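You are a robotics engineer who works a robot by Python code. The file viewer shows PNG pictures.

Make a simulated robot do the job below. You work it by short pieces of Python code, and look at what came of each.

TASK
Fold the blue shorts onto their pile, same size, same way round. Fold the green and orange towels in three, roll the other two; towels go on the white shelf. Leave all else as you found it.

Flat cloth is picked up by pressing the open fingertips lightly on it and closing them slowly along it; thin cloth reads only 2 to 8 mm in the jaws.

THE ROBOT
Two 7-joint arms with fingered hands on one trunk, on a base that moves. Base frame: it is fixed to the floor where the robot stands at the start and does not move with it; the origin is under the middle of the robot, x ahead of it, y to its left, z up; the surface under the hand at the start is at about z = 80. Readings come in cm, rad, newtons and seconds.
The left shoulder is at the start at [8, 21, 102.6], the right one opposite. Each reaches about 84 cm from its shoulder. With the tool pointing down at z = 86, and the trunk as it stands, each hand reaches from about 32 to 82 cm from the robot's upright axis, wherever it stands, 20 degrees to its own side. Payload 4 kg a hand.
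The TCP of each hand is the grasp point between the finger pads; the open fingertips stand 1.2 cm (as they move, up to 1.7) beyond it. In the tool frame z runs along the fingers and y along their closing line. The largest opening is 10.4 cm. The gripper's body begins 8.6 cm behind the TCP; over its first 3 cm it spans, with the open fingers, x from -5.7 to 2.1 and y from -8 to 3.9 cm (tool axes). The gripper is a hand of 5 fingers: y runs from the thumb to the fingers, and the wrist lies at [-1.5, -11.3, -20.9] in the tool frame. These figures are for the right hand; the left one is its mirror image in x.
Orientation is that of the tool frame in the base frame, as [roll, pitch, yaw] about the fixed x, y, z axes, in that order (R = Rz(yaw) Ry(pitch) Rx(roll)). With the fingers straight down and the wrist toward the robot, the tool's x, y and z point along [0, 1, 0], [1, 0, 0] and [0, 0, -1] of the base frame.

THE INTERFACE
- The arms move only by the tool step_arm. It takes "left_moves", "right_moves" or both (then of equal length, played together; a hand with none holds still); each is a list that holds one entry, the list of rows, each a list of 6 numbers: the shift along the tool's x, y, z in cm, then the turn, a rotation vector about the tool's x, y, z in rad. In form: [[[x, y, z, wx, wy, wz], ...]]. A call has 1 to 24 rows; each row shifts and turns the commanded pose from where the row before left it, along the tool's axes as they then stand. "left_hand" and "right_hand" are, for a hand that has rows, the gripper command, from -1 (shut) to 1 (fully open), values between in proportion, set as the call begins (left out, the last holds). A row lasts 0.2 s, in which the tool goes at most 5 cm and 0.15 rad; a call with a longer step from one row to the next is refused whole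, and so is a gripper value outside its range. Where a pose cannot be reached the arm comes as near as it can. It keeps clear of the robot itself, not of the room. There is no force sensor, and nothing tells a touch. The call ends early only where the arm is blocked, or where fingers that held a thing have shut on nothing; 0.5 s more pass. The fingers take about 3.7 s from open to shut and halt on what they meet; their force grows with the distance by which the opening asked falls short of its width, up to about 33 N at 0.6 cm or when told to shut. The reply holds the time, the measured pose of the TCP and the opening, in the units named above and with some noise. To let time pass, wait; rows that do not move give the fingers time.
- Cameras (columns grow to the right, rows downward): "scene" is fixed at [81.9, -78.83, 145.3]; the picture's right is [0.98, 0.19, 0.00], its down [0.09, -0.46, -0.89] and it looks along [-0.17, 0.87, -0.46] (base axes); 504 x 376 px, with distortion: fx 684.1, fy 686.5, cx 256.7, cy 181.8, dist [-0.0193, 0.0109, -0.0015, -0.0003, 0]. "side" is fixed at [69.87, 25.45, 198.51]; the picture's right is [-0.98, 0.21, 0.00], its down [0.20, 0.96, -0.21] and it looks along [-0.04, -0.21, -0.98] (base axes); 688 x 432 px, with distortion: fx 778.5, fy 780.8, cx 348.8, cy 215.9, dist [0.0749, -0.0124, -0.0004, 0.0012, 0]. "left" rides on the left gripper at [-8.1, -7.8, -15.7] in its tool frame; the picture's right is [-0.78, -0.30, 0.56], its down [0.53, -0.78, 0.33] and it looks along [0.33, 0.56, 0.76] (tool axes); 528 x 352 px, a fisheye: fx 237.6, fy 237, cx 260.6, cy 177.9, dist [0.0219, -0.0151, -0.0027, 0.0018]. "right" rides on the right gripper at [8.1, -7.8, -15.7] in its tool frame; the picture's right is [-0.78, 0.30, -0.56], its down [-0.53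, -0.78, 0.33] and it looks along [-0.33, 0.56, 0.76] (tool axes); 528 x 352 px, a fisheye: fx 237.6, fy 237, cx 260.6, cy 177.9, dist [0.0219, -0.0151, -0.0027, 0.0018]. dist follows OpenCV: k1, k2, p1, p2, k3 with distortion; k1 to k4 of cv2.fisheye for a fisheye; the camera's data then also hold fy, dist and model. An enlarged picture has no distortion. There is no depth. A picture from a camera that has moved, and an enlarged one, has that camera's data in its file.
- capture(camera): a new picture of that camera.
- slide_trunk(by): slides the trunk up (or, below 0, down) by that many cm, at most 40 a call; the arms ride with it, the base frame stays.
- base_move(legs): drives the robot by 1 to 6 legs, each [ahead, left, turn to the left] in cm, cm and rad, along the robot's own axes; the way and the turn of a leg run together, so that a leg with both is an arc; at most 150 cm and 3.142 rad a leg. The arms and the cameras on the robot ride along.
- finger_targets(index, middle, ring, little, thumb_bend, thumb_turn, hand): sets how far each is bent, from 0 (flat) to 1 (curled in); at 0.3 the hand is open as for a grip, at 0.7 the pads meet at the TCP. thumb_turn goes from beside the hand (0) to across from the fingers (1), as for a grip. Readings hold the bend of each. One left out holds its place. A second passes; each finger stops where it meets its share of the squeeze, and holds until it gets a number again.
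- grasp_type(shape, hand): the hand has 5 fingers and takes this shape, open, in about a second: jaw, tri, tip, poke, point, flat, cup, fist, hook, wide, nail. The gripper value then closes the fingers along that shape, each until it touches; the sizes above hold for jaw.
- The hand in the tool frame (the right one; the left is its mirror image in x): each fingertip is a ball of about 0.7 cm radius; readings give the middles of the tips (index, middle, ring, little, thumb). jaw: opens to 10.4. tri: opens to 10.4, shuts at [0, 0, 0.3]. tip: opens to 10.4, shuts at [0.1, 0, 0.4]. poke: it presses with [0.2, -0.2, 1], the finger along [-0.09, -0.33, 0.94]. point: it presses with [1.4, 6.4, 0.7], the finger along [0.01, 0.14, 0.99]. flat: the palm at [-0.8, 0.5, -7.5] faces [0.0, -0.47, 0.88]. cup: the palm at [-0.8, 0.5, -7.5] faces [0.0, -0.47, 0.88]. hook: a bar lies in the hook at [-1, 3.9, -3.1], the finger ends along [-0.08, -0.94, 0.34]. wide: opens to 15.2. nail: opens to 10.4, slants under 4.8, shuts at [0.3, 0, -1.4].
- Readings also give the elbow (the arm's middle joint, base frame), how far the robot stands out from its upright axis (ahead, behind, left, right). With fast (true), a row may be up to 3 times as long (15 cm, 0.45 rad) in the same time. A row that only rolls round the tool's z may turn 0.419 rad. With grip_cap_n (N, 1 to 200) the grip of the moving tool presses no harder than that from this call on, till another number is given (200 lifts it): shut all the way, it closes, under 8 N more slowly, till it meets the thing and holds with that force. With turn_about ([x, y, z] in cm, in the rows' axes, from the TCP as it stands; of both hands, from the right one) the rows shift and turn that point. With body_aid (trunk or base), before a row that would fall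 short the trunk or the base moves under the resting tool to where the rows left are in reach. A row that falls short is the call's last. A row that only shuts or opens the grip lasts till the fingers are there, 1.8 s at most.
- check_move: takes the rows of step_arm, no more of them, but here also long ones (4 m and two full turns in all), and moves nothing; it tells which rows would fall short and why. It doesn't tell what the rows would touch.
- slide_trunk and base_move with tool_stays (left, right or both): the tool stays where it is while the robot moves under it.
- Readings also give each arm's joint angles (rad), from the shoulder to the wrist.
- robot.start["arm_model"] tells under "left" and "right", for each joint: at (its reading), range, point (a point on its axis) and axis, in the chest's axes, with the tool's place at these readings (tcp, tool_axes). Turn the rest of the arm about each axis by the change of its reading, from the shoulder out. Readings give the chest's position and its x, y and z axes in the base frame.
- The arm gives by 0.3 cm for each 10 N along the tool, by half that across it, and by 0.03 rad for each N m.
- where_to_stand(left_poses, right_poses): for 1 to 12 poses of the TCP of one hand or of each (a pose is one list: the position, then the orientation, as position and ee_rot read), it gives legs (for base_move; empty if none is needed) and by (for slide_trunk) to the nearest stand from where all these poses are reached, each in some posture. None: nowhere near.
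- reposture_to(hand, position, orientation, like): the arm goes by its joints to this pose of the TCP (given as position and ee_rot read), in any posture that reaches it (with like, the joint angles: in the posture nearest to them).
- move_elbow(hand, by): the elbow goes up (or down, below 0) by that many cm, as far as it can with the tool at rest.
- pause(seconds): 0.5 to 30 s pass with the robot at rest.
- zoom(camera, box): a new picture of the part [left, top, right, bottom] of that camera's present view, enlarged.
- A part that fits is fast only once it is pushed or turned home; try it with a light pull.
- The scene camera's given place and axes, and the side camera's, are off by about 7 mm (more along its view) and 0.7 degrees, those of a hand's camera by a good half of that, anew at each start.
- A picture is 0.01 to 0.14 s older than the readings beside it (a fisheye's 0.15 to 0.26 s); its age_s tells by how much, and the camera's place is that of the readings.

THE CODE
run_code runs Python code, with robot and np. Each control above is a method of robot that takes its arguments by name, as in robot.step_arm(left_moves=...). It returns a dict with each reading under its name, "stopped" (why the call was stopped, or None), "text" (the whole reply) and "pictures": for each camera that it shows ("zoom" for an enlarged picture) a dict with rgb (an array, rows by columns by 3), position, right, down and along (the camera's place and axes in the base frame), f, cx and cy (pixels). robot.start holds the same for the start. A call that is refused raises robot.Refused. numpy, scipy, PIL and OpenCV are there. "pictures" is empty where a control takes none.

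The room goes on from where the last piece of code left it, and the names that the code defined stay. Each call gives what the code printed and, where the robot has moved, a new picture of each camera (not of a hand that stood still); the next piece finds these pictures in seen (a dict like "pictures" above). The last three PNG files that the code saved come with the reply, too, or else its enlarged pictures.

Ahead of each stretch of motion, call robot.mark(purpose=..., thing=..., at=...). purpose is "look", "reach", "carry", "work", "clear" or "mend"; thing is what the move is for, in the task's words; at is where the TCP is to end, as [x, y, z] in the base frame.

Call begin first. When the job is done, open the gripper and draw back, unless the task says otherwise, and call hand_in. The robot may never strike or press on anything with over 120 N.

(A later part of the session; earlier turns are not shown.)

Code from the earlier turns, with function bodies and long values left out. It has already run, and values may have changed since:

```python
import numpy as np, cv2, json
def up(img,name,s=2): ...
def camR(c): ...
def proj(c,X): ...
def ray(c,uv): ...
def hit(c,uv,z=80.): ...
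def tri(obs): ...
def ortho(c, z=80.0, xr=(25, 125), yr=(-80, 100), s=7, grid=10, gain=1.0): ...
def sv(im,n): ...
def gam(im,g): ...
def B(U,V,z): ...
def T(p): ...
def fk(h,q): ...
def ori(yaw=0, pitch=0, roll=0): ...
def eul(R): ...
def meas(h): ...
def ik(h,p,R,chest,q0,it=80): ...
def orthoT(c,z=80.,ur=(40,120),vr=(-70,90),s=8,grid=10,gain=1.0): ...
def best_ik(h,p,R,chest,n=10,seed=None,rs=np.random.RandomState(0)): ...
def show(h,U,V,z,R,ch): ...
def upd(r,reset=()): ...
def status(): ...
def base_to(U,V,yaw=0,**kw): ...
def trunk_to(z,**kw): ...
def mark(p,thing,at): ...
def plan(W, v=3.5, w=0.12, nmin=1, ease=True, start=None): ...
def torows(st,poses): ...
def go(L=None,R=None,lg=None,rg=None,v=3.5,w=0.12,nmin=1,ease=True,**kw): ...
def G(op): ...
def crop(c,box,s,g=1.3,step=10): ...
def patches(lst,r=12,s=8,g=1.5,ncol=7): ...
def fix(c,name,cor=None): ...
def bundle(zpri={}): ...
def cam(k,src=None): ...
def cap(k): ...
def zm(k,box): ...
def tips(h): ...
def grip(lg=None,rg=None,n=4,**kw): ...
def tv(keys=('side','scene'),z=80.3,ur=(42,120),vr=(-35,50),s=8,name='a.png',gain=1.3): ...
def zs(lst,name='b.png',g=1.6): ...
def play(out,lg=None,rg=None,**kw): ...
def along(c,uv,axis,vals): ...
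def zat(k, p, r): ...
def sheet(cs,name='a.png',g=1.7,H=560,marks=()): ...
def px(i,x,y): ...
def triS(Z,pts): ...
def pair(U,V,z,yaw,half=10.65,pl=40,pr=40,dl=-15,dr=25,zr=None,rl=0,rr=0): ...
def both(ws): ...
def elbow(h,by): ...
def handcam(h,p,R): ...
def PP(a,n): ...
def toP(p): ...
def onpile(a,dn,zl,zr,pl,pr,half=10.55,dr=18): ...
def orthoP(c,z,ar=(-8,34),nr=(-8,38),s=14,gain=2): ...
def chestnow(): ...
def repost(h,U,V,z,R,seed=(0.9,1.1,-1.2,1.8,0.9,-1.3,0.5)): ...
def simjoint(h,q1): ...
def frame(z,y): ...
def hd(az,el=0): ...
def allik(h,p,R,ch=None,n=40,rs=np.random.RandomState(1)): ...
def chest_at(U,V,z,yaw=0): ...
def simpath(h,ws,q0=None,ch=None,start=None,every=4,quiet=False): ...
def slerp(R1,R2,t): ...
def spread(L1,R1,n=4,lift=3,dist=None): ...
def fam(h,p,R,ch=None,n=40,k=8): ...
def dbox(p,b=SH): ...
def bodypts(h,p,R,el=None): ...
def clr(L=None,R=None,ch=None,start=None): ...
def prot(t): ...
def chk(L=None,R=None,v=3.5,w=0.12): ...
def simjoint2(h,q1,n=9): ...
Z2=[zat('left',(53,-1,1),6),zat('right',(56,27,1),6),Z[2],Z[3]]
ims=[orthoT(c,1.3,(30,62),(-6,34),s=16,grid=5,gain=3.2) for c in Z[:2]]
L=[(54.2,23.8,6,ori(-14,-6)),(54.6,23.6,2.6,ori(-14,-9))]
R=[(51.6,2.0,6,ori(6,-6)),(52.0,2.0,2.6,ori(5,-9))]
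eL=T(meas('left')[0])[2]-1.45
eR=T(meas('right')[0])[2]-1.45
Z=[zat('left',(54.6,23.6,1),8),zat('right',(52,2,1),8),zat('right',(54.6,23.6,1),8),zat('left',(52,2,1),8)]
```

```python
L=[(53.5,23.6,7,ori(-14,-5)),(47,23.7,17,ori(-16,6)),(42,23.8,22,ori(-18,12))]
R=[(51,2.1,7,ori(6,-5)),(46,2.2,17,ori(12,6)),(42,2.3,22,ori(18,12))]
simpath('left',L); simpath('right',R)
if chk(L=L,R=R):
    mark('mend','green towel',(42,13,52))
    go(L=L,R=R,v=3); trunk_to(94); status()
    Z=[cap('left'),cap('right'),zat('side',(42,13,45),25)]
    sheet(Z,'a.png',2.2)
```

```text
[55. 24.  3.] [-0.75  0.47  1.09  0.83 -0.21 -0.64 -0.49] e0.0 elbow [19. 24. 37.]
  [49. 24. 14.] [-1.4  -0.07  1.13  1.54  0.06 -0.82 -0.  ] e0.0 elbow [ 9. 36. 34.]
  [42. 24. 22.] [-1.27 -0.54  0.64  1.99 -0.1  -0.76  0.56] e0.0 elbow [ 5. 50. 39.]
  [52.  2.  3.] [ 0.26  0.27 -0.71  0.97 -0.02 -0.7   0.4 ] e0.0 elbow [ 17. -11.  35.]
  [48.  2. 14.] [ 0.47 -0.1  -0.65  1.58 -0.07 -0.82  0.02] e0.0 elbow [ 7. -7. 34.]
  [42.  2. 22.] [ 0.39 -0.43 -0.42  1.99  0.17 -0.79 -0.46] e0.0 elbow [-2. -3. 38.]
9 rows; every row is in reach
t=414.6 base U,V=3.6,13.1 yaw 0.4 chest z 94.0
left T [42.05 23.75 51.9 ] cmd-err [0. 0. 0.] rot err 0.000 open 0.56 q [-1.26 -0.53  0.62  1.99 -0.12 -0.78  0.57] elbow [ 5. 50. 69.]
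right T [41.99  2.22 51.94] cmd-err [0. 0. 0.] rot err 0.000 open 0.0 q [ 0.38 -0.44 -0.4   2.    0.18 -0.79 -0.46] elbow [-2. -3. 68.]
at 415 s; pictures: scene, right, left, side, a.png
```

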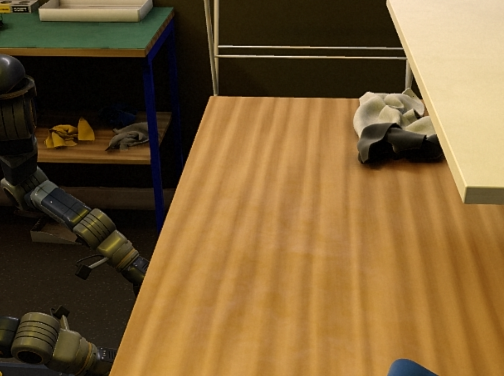

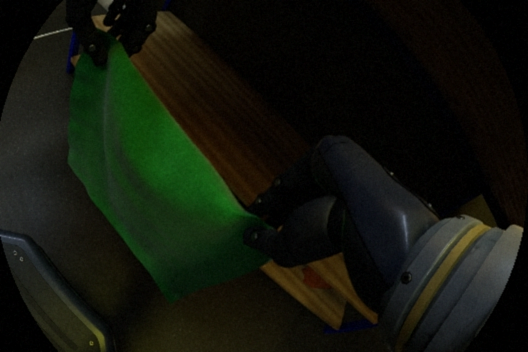

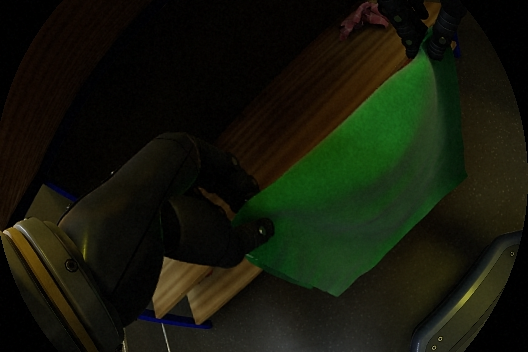

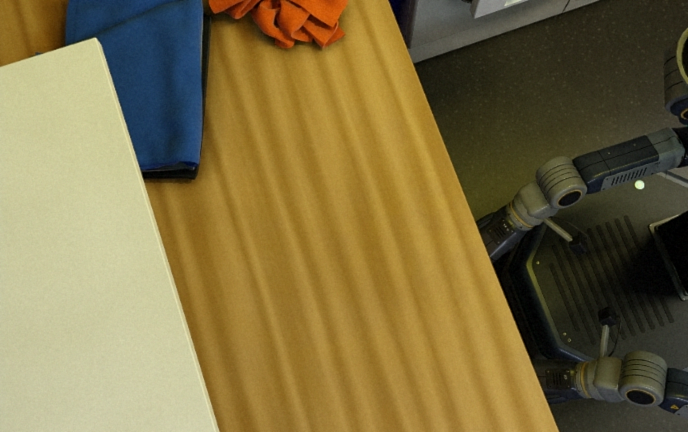

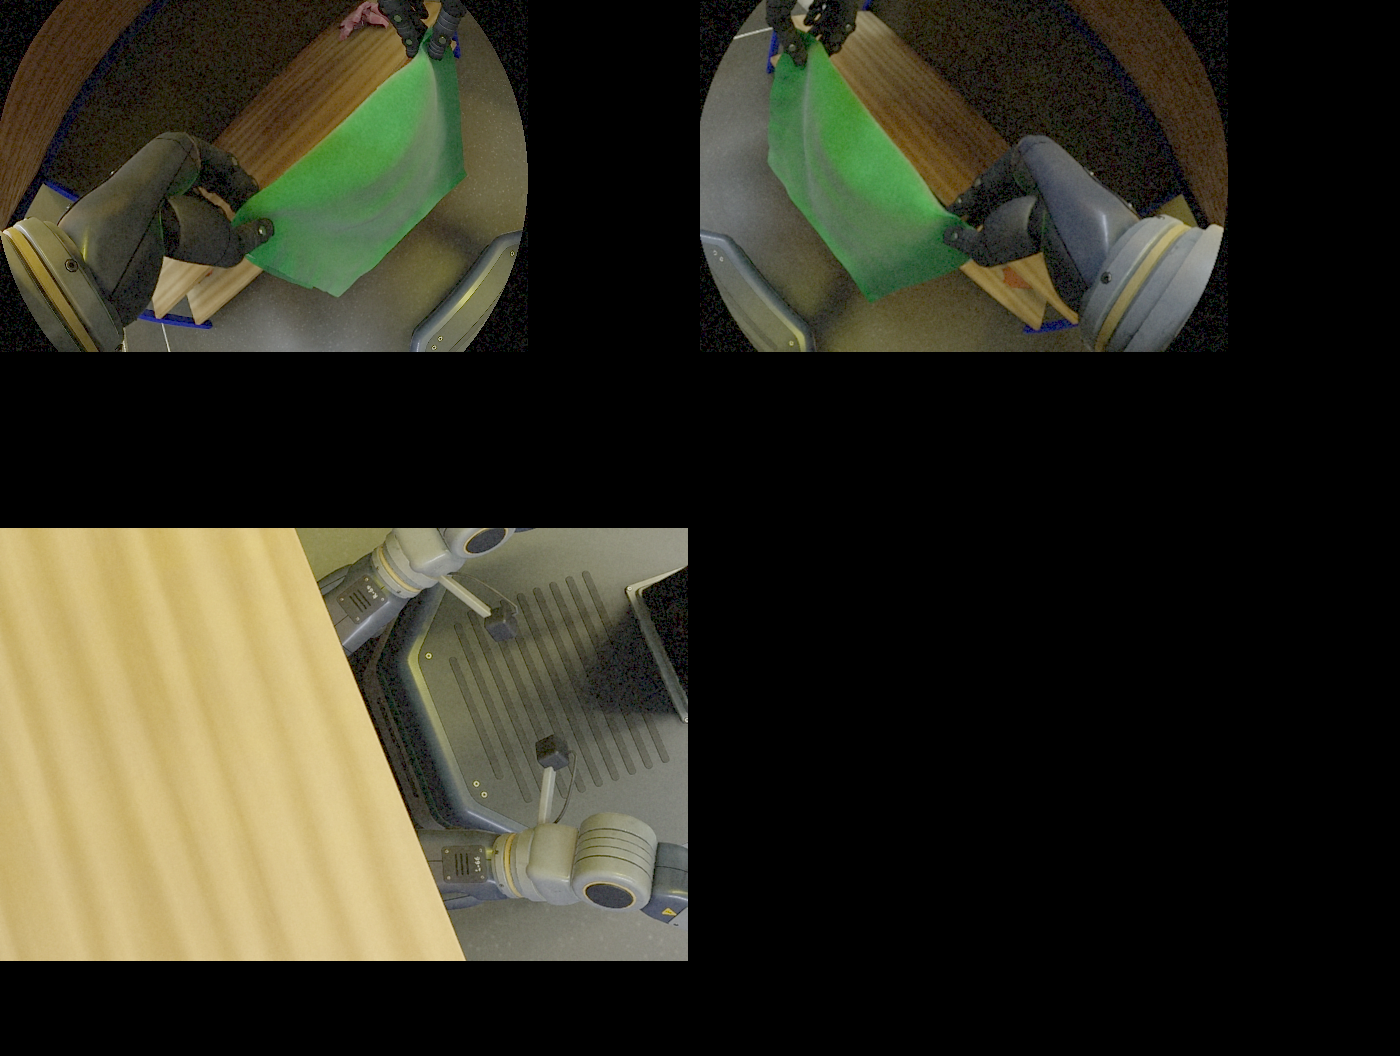

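```python
mark('mend','green towel',(78,13,114))
base_to(-2,13,0.3); trunk_to(134); status()
L=[(37.5,23.8,104,ori(-18,24)),(43,23.8,114,ori(-18,34)),(54,23.8,116,ori(-18,34))]
R=[(37.5,2.3,104,ori(18,24)),(43,2.3,114,ori(18,34)),(54,2.3,116,ori(18,34))]
simpath('left',L); simpath('right',R)
if chk(L=L,R=R):
    go(L=L,R=R,v=2.6); status()
    Z=[cap('scene'),cap('side'),cap('left'),cap('right')]
    sheet(Z,'a.png',1.6)
```

```text
t=422.0 base U,V=-2.2,13.1 yaw -0.1 chest z 134.0
left T [36.53 23.53 91.91] cmd-err [0. 0. 0.] rot err 0.000 open 0.56 q [-1.26 -0.53  0.62  1.99 -0.12 -0.78  0.57] elbow [ -0.  49. 109.]
right T [36.38  2.03 91.85] cmd-err [0. 0. 0.] rot err 0.000 open 0.0 q [ 0.38 -0.44 -0.4   2.    0.18 -0.79 -0.47] elbow [ -8.  -3. 108.]
  [37. 24. 93.] [-1.26 -0.54  0.63  2.03 -0.12 -0.79  0.57] e0.0 elbow [ -1.  50. 109.]
  [ 38.  24. 106.] [-1.26 -0.57  0.76  2.32 -0.07 -0.85  0.51] e0.0 elbow [ -1.  50. 110.]
  [ 46.  24. 115.] [-1.85 -0.45  1.62  2.26  0.19 -1.01  0.33] e3.3 elbow [  7.  47. 107.]
  [ 54.  24. 116.] [-1.85 -1.05  1.58  2.05  0.23 -0.87  0.91] e14.8 elbow [ 11.  59. 119.]
  [36.  2. 93.] [ 0.37 -0.44 -0.4   2.03  0.18 -0.8  -0.46] e0.0 elbow [ -8.  -3. 108.]
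  [ 38.   2. 106.] [ 0.37 -0.41 -0.44  2.32  0.2  -0.91 -0.41] e0.0 elbow [ -7.  -4. 107.]
  [ 46.   2. 115.] [ 0.42  0.09 -0.55  2.25  0.21 -1.1  -0.11] e0.0 elbow [  6.  -9. 104.]
  [ 54.   2. 116.] [ 0.37  0.39 -0.54  1.98  0.27 -1.06 -0.  ] e0.0 elbow [ 14. -13. 106.]
12 rows; every row is in reach
t=427.3 base U,V=-2.2,13.1 yaw -0.1 chest z 134.0
left T [ 53.99  23.73 116.08] cmd-err [-0.01 -0.07  0.08] rot err 0.005 open 0.56 q [-0.73  0.44  0.77  1.99  0.19 -1.17 -0.47] elbow [ 14.  25. 106.]
right T [ 53.97   2.33 116.12] cmd-err [-0.03  0.03  0.12] rot err 0.003 open 0.0 q [ 0.36  0.38 -0.52  2.    0.26 -1.07 -0.01] elbow [ 14. -12. 106.]
at 428 s; pictures: scene, right, left, side, a.png
```

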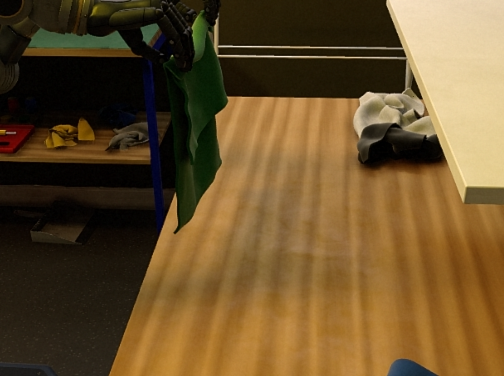

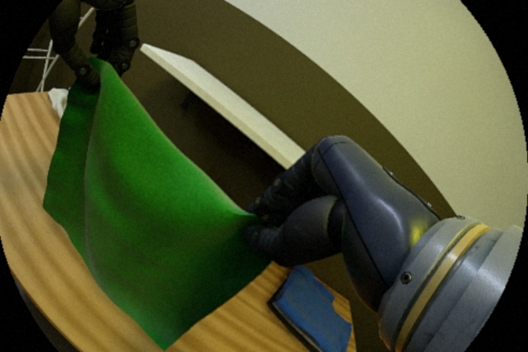

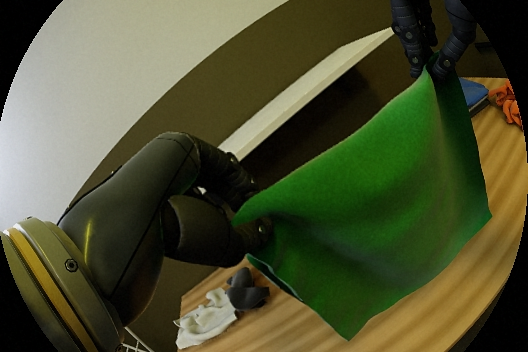

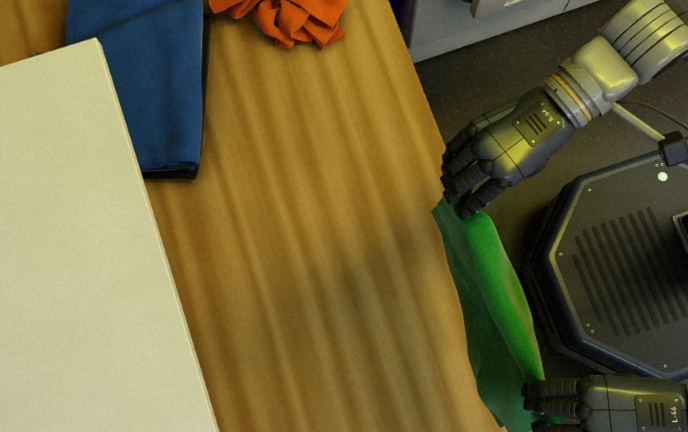

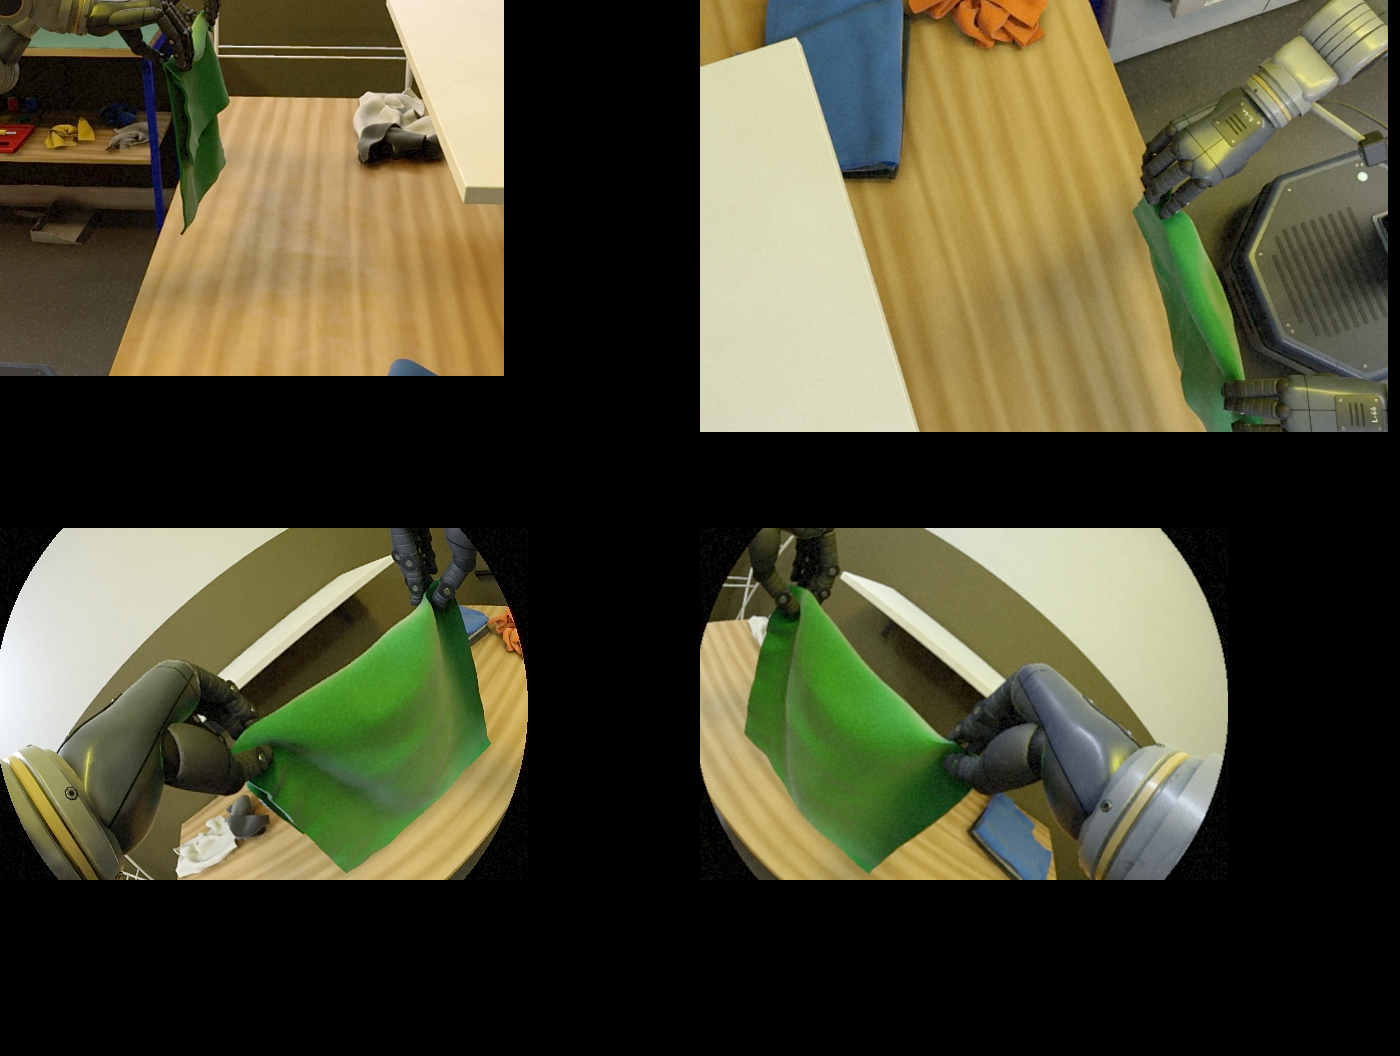

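```python
base_to(23,13,0); status()
Z=[zat('scene',(79,8,100),20),cap('side'),cap('left'),cap('right')]
sheet(Z,'a.png',1.7,marks=[(79,-1,86),(79,27,86)])
```

```text
t=434.3 base U,V=23.6,13.0 yaw 0.1 chest z 134.0
left T [ 80.    23.58 116.09] cmd-err [0. 0. 0.] rot err 0.000 open 0.56 q [-0.73  0.44  0.77  2.    0.19 -1.17 -0.47] elbow [ 40.  25. 106.]
right T [ 79.94   2.17 116.13] cmd-err [0. 0. 0.] rot err 0.000 open 0.0 q [ 0.36  0.38 -0.52  2.    0.26 -1.07 -0.01] elbow [ 40. -12. 106.]
at 436 s; pictures: scene, right, left, side, a.png
```

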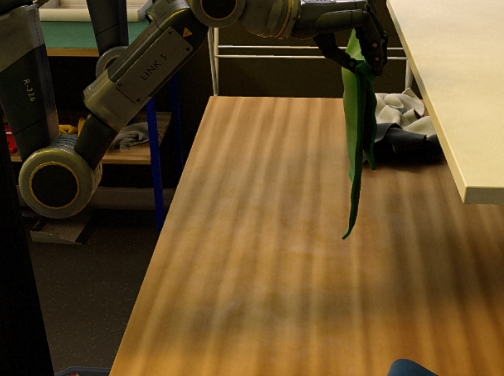

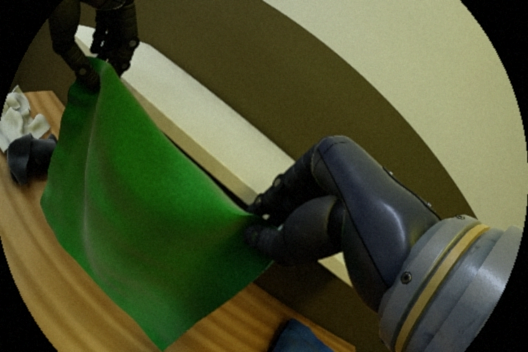

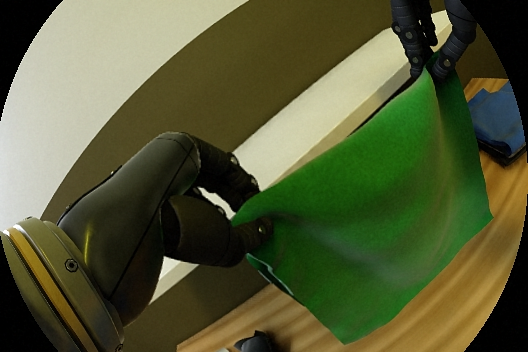

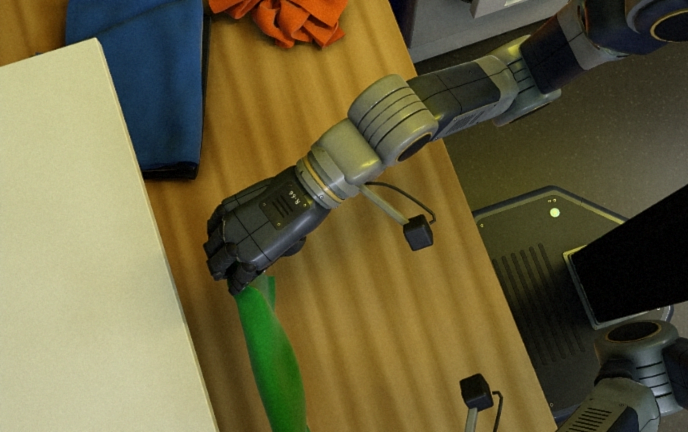

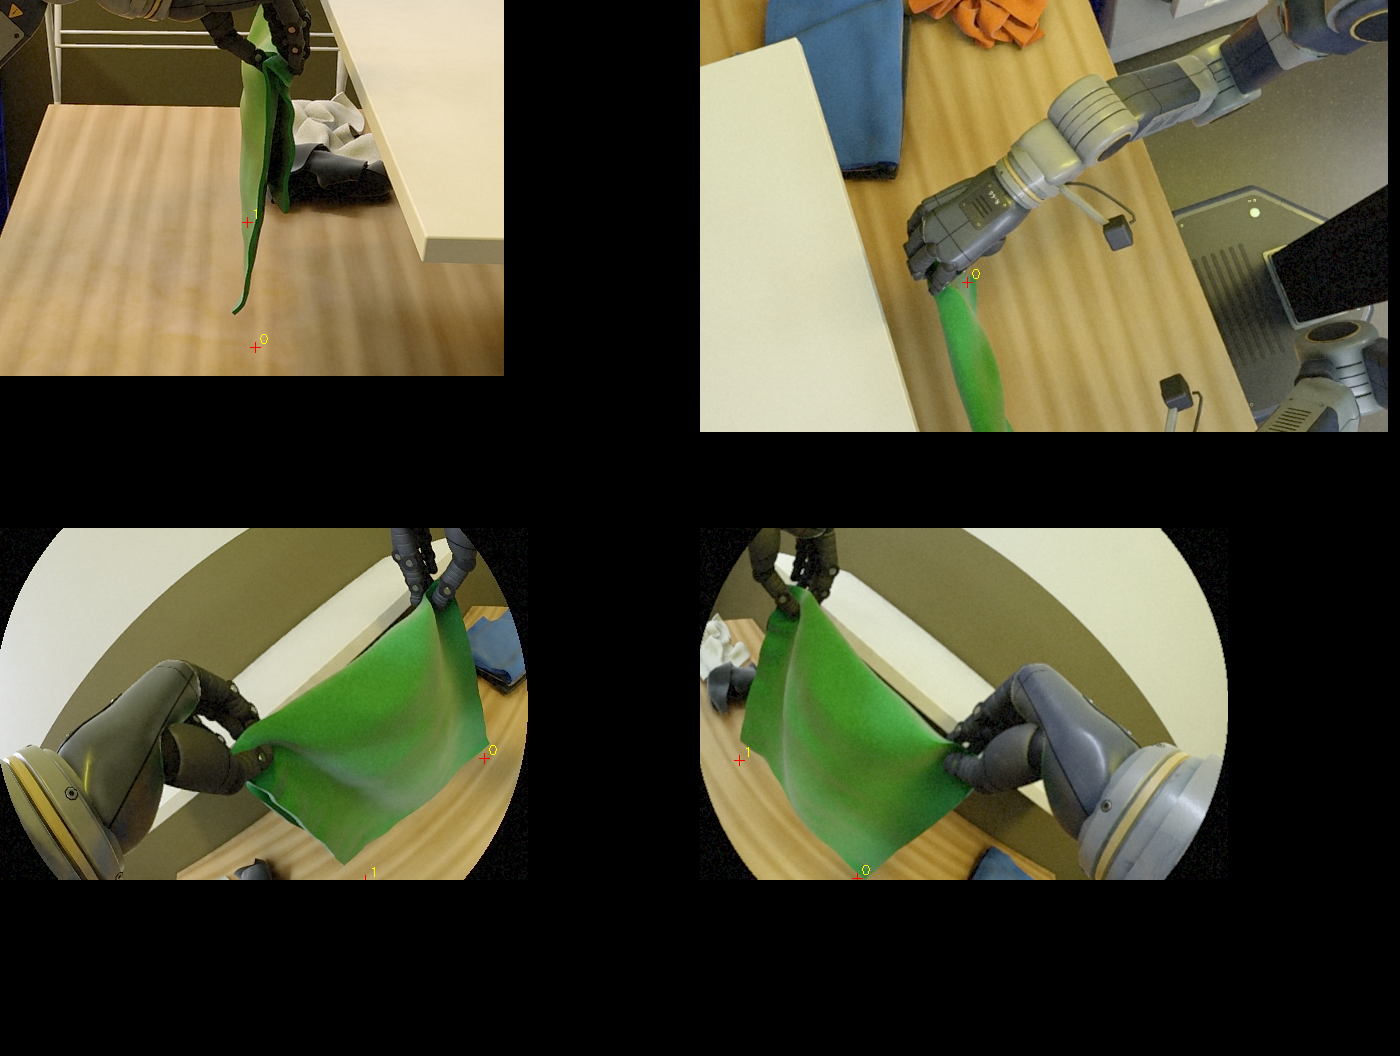

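```python
Z=[cap('left'),cap('right'),zat('scene',(79,0,92),8)]
sheet(Z,'a.png',1.8)
def greenmask(c):
    a=c['rgb'].astype(int); return (a[...,1]>a[...,0]*1.35+4)&(a[...,1]>a[...,2]*1.2)
for i in (0,1):
    m=greenmask(Z[i]).astype(np.uint8); m=cv2.morphologyEx(m,cv2.MORPH_OPEN,np.ones((3,3)))
    cs,_=cv2.findContours(m,cv2.RETR_EXTERNAL,cv2.CHAIN_APPROX_NONE); cmax=max(cs,key=len)
    print(i,cv2.approxPolyDP(cmax,4,True)[:,0].tolist())
```

```text
0 [[439, 51], [425, 63], [412, 88], [335, 147], [254, 193], [230, 221], [235, 226], [261, 216], [271, 218], [272, 235], [248, 252], [247, 260], [286, 291], [294, 291], [346, 339], [370, 316], [428, 278], [424, 273], [413, 283], [403, 279], [415, 270], [430, 271], [444, 255], [442, 266], [489, 216], [476, 139], [454, 70], [435, 84], [454, 178], [449, 179], [438, 213], [429, 213], [440, 178], [435, 178], [432, 158], [436, 116], [428, 69]]
1 [[88, 57], [101, 75], [99, 85], [89, 90], [76, 81], [69, 89], [47, 165], [43, 205], [90, 265], [84, 236], [88, 200], [88, 229], [103, 286], [166, 348], [256, 278], [271, 258], [244, 242], [244, 230], [257, 224], [258, 215], [234, 206], [169, 141], [111, 63]]
at 438 s; pictures: a.png
```

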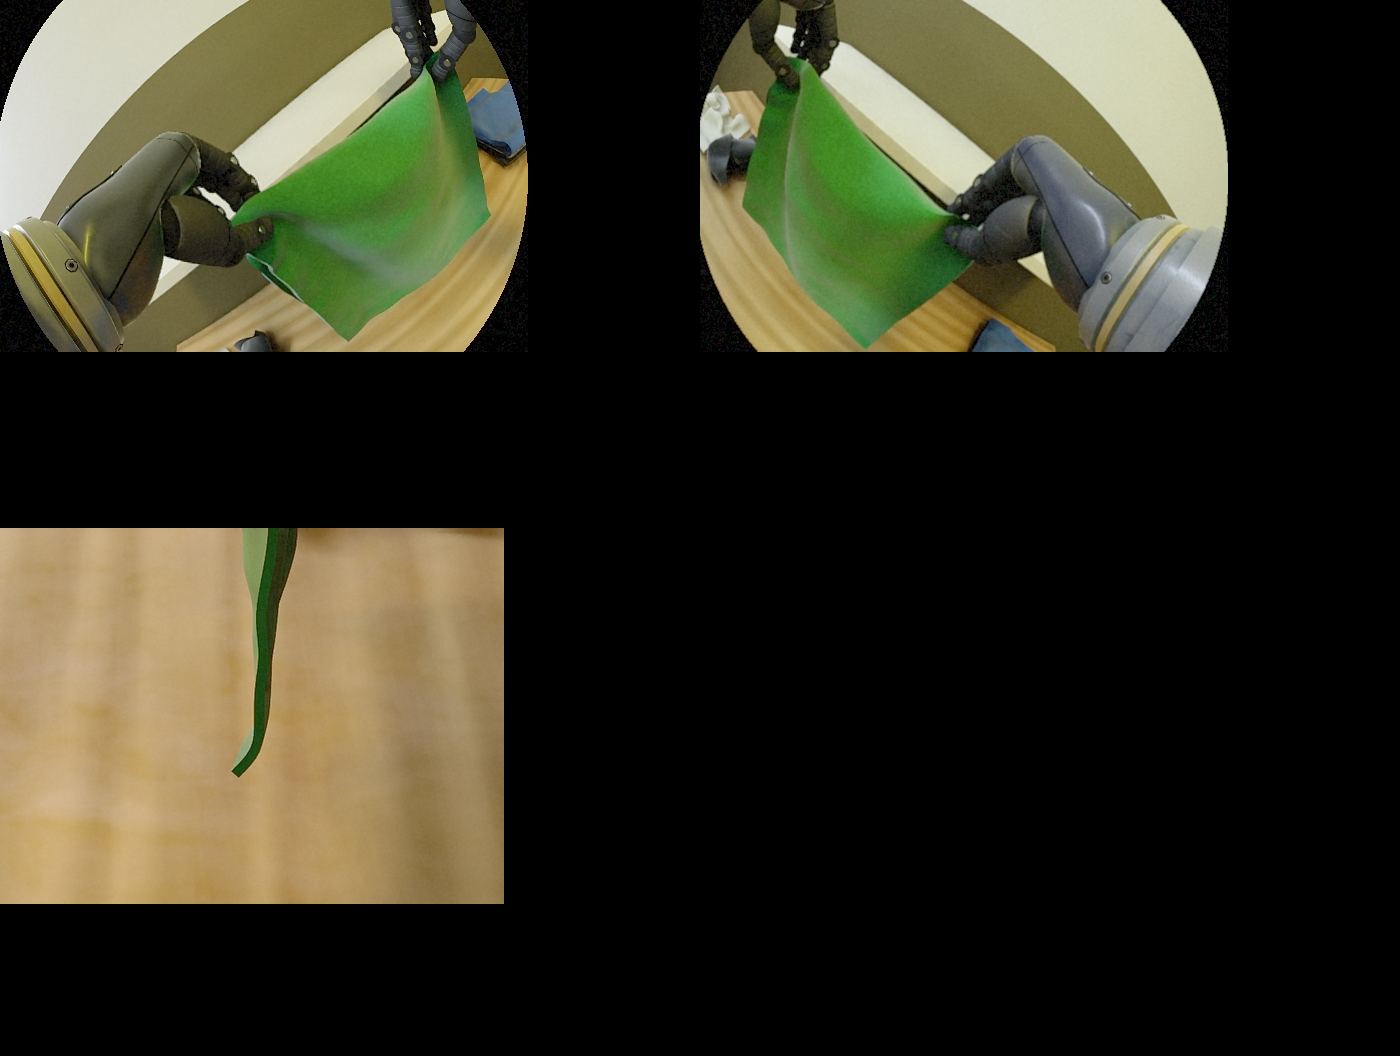

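```python
print('LR',triS(Z,{0:(490,215),1:(866,349)}),triS(Z,{0:(490,215),2:(235,775)}))
print('LL',triS(Z,{0:(348,341),1:(743,207)}))
path=[(82,110,34),(81.3,107.3,34),(76.5,104.5,34),(69.5,99,33),(62.5,92,32),(57,86,30),(54.5,83.6,28)]
L=[(u+0.3*i/6,24.4,z-(1.2 if i<4 else 0.4 if i<6 else 0),ori(-16,p)) for i,(u,z,p) in enumerate(path)]
R=[(u,1.7,z,ori(16,p)) for u,z,p in path]
clr(L,R); chk(L=L,R=R); simpath('left',L,every=5); simpath('right',R,every=5)
```

```text
LR (array([77.8, -1.1, 90.9]), [0.03, 0.03]) (array([78.2, -1.6, 90.1]), [0.08, 0.08])
LL (array([79.6, 27.1, 92.3]), [0.01, 0.01])
left shelf clr [ 5.4  2.9  2.1  3.6  7.1 10.6 13.9 17.2 20.4 23.5 26.7 30.  33.3 35.9 37.2] min 2.1 | table clr min 4.6
right shelf clr [ 5.7  3.5  2.1  3.3  6.8 10.1 13.4 16.7 20.  23.3 26.6 29.9 33.2 36.  37.5] min 2.1 | table clr min 4.6
15 rows; every row is in reach
  [ 81.  24. 115.] [-0.72  0.43  0.78  1.94  0.22 -1.11 -0.49] e0.0 elbow [ 39.  25. 106.]
  [ 75.  24. 102.] [-0.93 -0.15  0.76  1.91  0.24 -0.57 -0.13] e0.0 elbow [ 27.  38. 105.]
  [63. 24. 91.] [-0.39 -0.58  0.08  1.85 -0.28 -0.08  0.34] e0.0 elbow [ 15.  40. 110.]
  [55. 24. 84.] [-0.14 -0.7  -0.07  1.66 -0.35  0.19  0.27] e0.0 elbow [ 11.  37. 113.]
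  [ 81.   2. 115.] [ 0.36  0.37 -0.52  1.94  0.25 -1.01 -0.02] e0.0 elbow [ 40. -12. 105.]
  [ 74.   2. 103.] [ 0.45 -0.15 -0.51  1.95  0.32 -0.64 -0.4 ] e0.0 elbow [ 26.  -6. 105.]
  [62.  2. 92.] [-0.06 -0.59 -0.08  1.86  0.97 -0.15 -1.06] e0.0 elbow [ 14.  -9. 110.]
  [54.  2. 84.] [-0.57 -0.7  -0.01  1.66  1.07  0.31 -0.93] e0.0 elbow [ 14. -19. 112.]
at 438 s; pictures: scene, side
```

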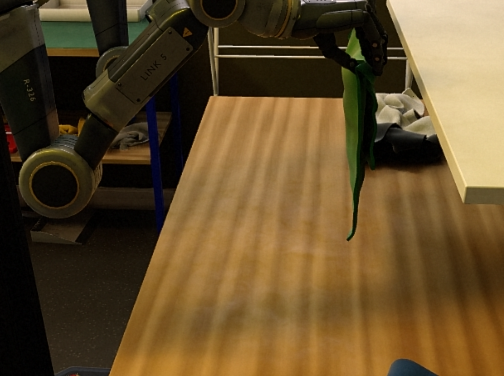

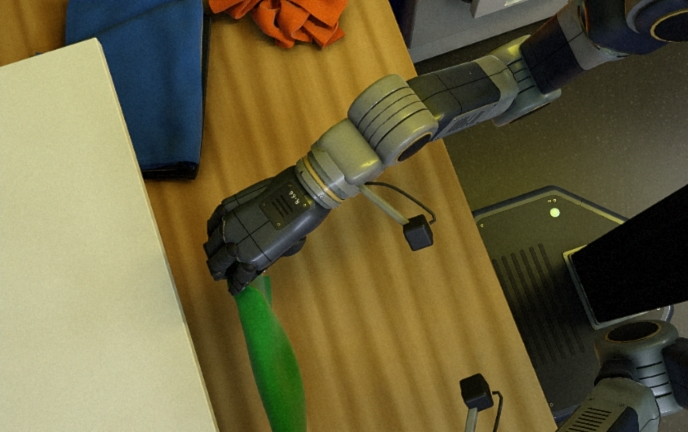

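```python
path=[(81.3,111,34),(82.8,106.6,36),(78.5,103.8,36),(73,99.8,34)]
L=[(u+0.3,24.4,z-1.3,ori(-16,p)) for u,z,p in path]
R=[(u,1.7,z,ori(16,p)) for u,z,p in path]
if clr(L,R)>1.5 and chk(L=L,R=R):
    mark('mend','green towel',(56,13,83.5))
    go(L=L,R=R,v=2.6); status()
    Z=[zat('scene',(76,6,88),16),cap('side'),cap('left'),cap('right')]
    sheet(Z,'a.png',1.7)
```

```text
left shelf clr [ 5.9  3.9  2.4  1.6  3.5  6.9  9.9 12.5 13.8] min 1.6 | table clr min 18.9
right shelf clr [ 6.3  4.6  2.8  1.6  3.   6.5  9.5 12.  13.4] min 1.6 | table clr min 20.2
9 rows; every row is in reach
t=441.1 base U,V=23.6,13.0 yaw 0.1 chest z 134.0
left T [73.33 24.37 98.39] cmd-err [ 0.03 -0.03 -0.11] rot err 0.009 open 0.56 q [-0.85 -0.26  0.6   1.86  0.16 -0.39 -0.01] elbow [ 25.  40. 106.]
right T [72.96  1.7  99.73] cmd-err [-0.04  0.   -0.07] rot err 0.004 open 0.0 q [ 0.41 -0.24 -0.44  1.9   0.45 -0.52 -0.58] elbow [ 23.  -5. 105.]
at 442 s; pictures: scene, right, left, side, a.png
```

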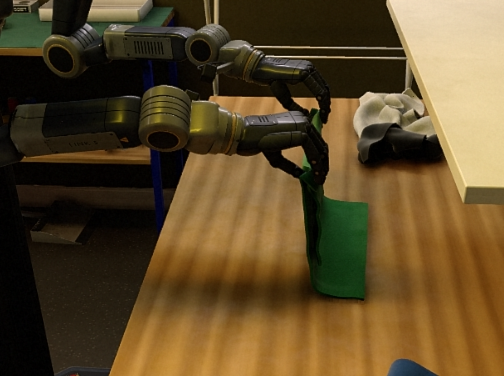

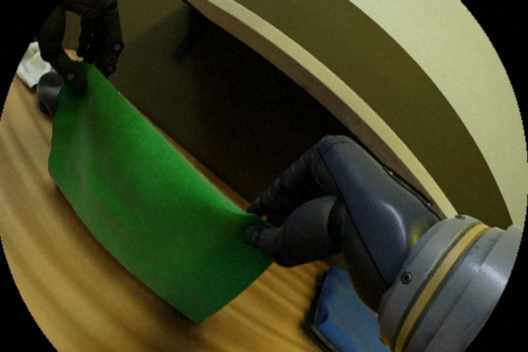

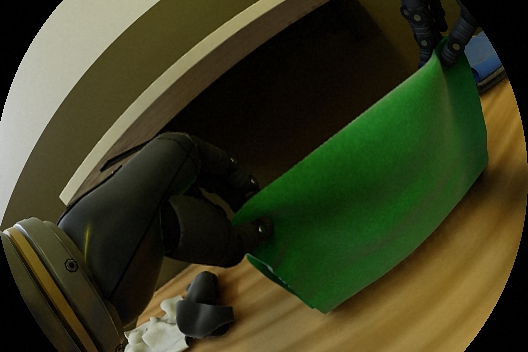

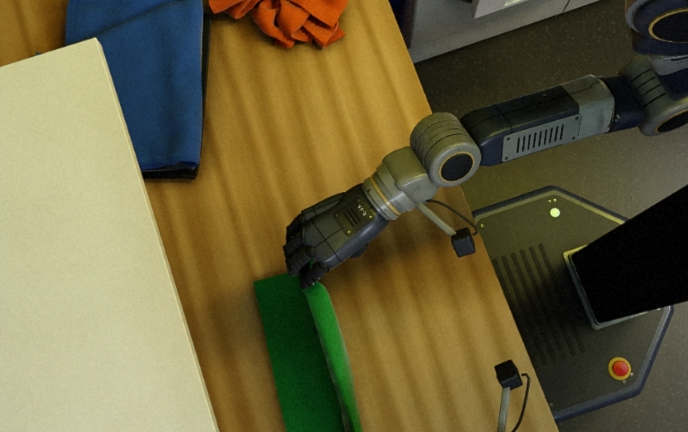

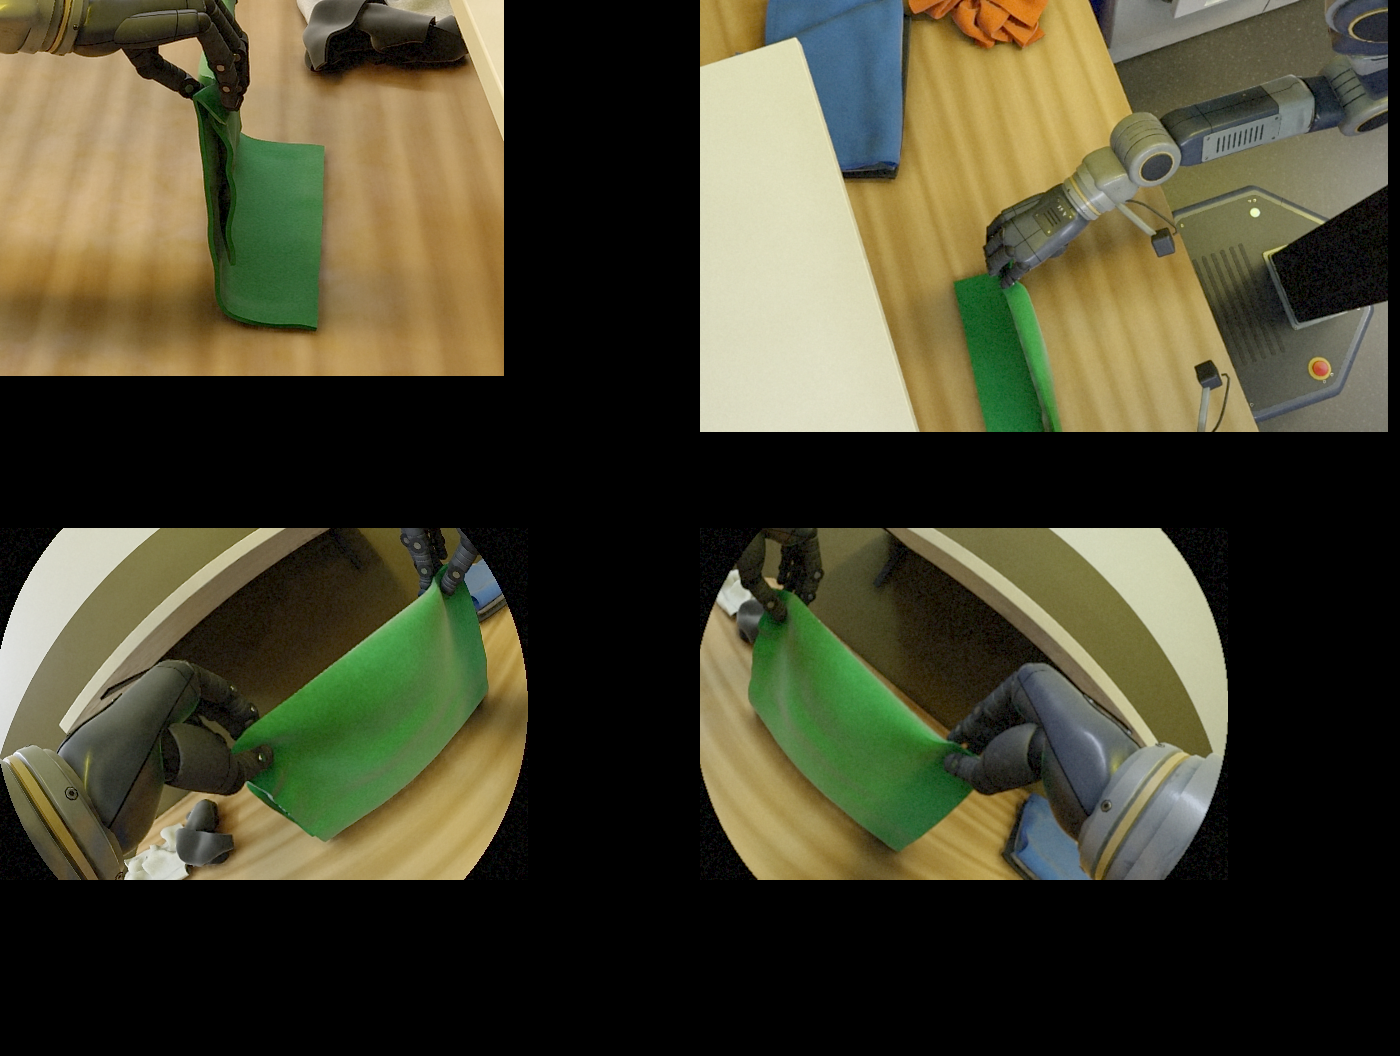

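```python
path=[(66,93,32),(60,87,29),(56.3,84.2,24),(55.5,83.2,18)]
L=[(u+du,24.4,z-dz,ori(-12,p)) for (u,z,p),du,dz in zip(path,(.6,1,1.3,1.3),(.9,.5,.1,0))]
R=[(u,1.7,z,ori(12,p)) for u,z,p in path]
if clr(L,R)>1.5 and chk(L=L,R=R):
    go(L=L,R=R,v=2.6); status()
    Z=[zat('scene',(66,6,82),18),zat('side',(66,10,82),22),cap('left'),cap('right')]
    sheet(Z,'a.png',1.7)
```

```text
left shelf clr [15.3 18.1 21.3 24.5 27.7 30.7 33.8 35.1 35.3] min 15.3 | table clr min 5.2
right shelf clr [14.9 17.8 21.2 24.5 27.8 31.2 34.7 36.1 36.3] min 14.9 | table clr min 5.2
9 rows; every row is in reach
t=444.7 base U,V=23.6,13.0 yaw 0.1 chest z 134.0
left T [56.65 24.31 83.22] cmd-err [-0.15 -0.09  0.02] rot err 0.010 open 0.56 q [-0.15 -0.62 -0.12  1.74 -0.39 -0.17  0.35] elbow [ 13.  37. 111.]
right T [55.38  1.74 83.28] cmd-err [-0.12  0.04  0.08] rot err 0.006 open 0.0 q [ 0.19 -0.69 -0.22  1.75  0.68 -0.17 -0.92] elbow [ 11.  -5. 112.]
at 445 s; pictures: scene, right, left, side, a.png
```

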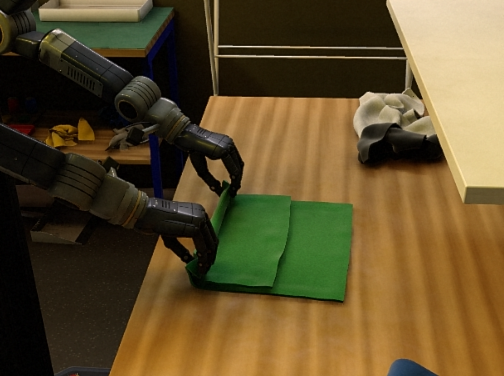

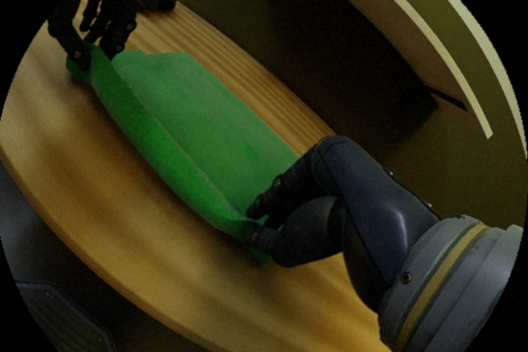

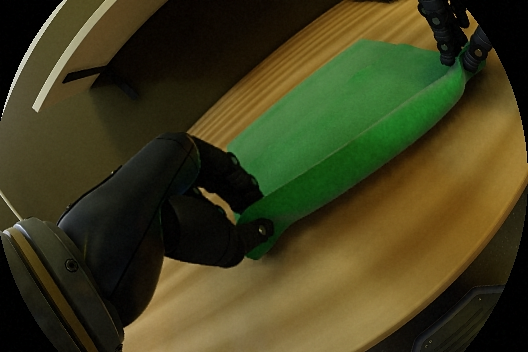

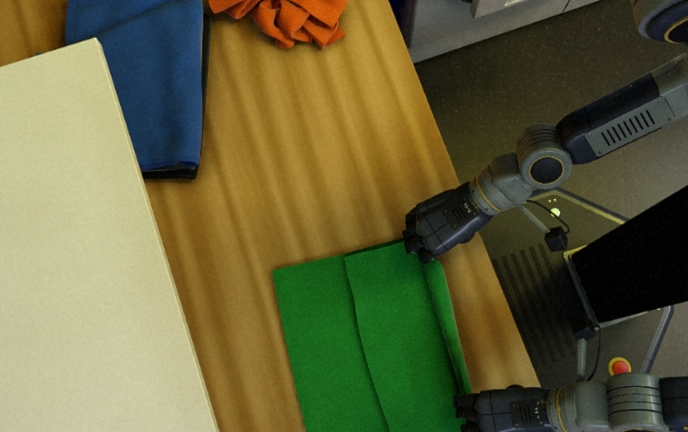

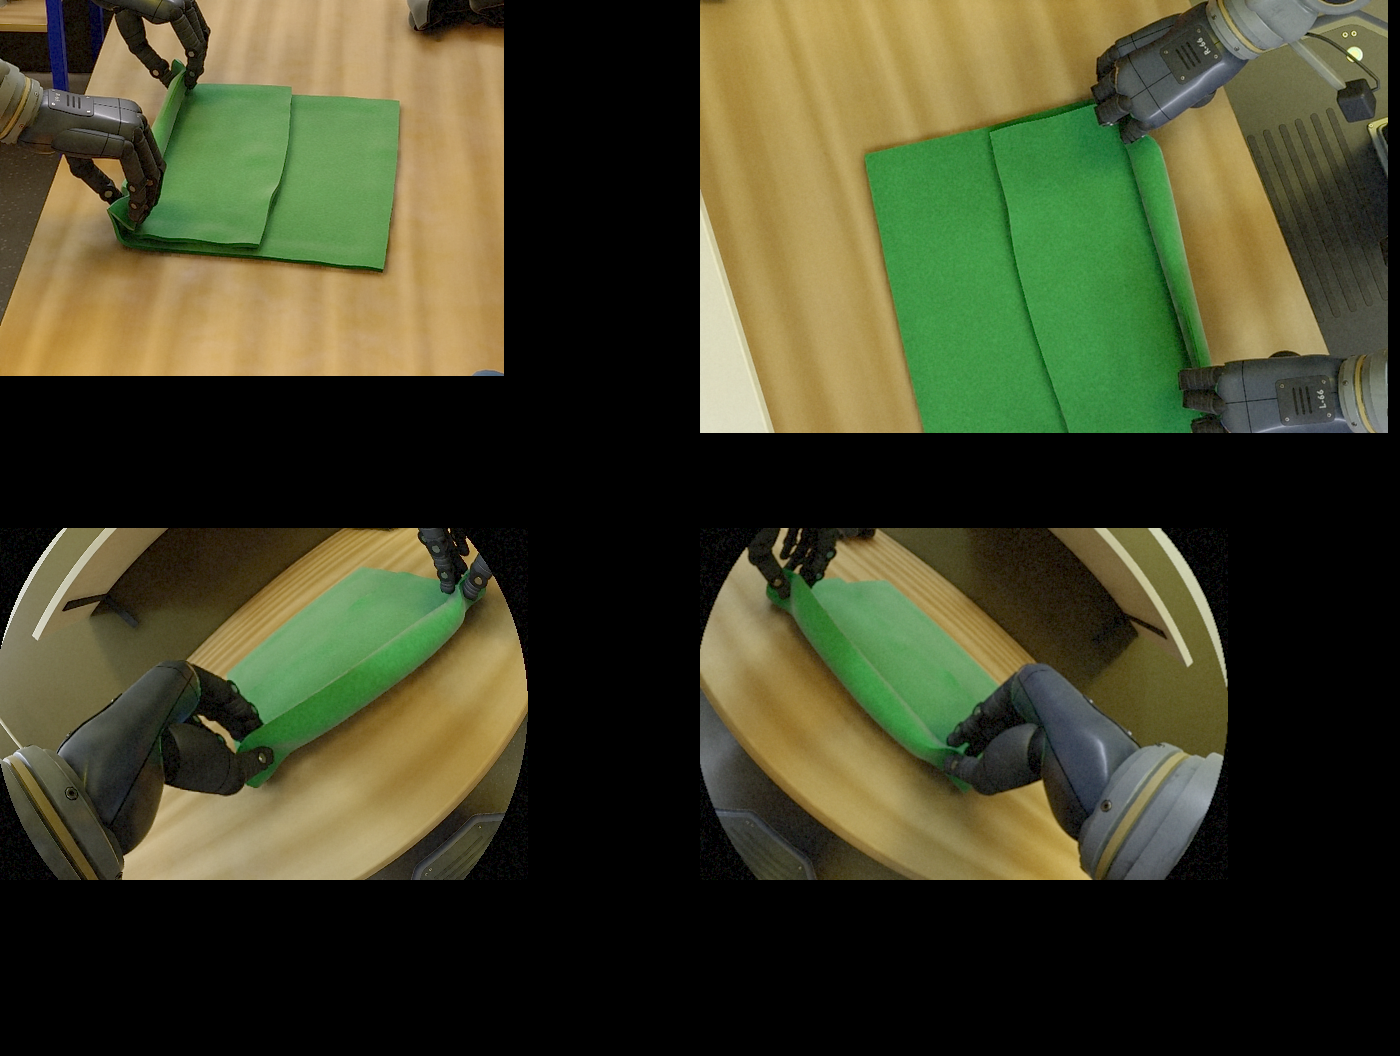

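```python
mark('clear','green towel',(53,13,87))
grip(lg=G(4.5),rg=G(4.5),n=4)
L=[(54,24.4,83.2,ori(-12,8)),(52.3,24.4,83.6,ori(-12,5)),(52.5,24.4,88,ori(-12,5))]
R=[(52.8,1.7,83.2,ori(12,8)),(51.3,1.7,83.6,ori(12,5)),(51.5,1.7,88,ori(12,5))]
if chk(L=L,R=R): go(L=L,R=R,v=2.2)
status()
tv(('side','scene'),z=80.8,ur=(44,86),vr=(-6,32),s=17,name='b.png')
Z=[zat('scene',(62,2,82),14),cap('left'),cap('right')]
sheet(Z,'a.png',1.7)
```

```text
5 rows; every row is in reach
t=448.7 base U,V=23.6,13.0 yaw 0.1 chest z 134.0
left T [52.39 24.41 88.  ] cmd-err [-0.11  0.01  0.  ] rot err 0.002 open 4.54 q [-0.32 -0.68 -0.11  2.04 -0.29 -0.66  0.33] elbow [ 13.  40. 112.]
right T [51.39  1.66 88.11] cmd-err [-0.11 -0.04  0.11] rot err 0.003 open 4.59 q [ 0.38 -0.83 -0.34  2.06  0.09 -0.58 -0.5 ] elbow [ 10.   0. 115.]
at 449 s; pictures: scene, right, left, side, b.png, a.png
```

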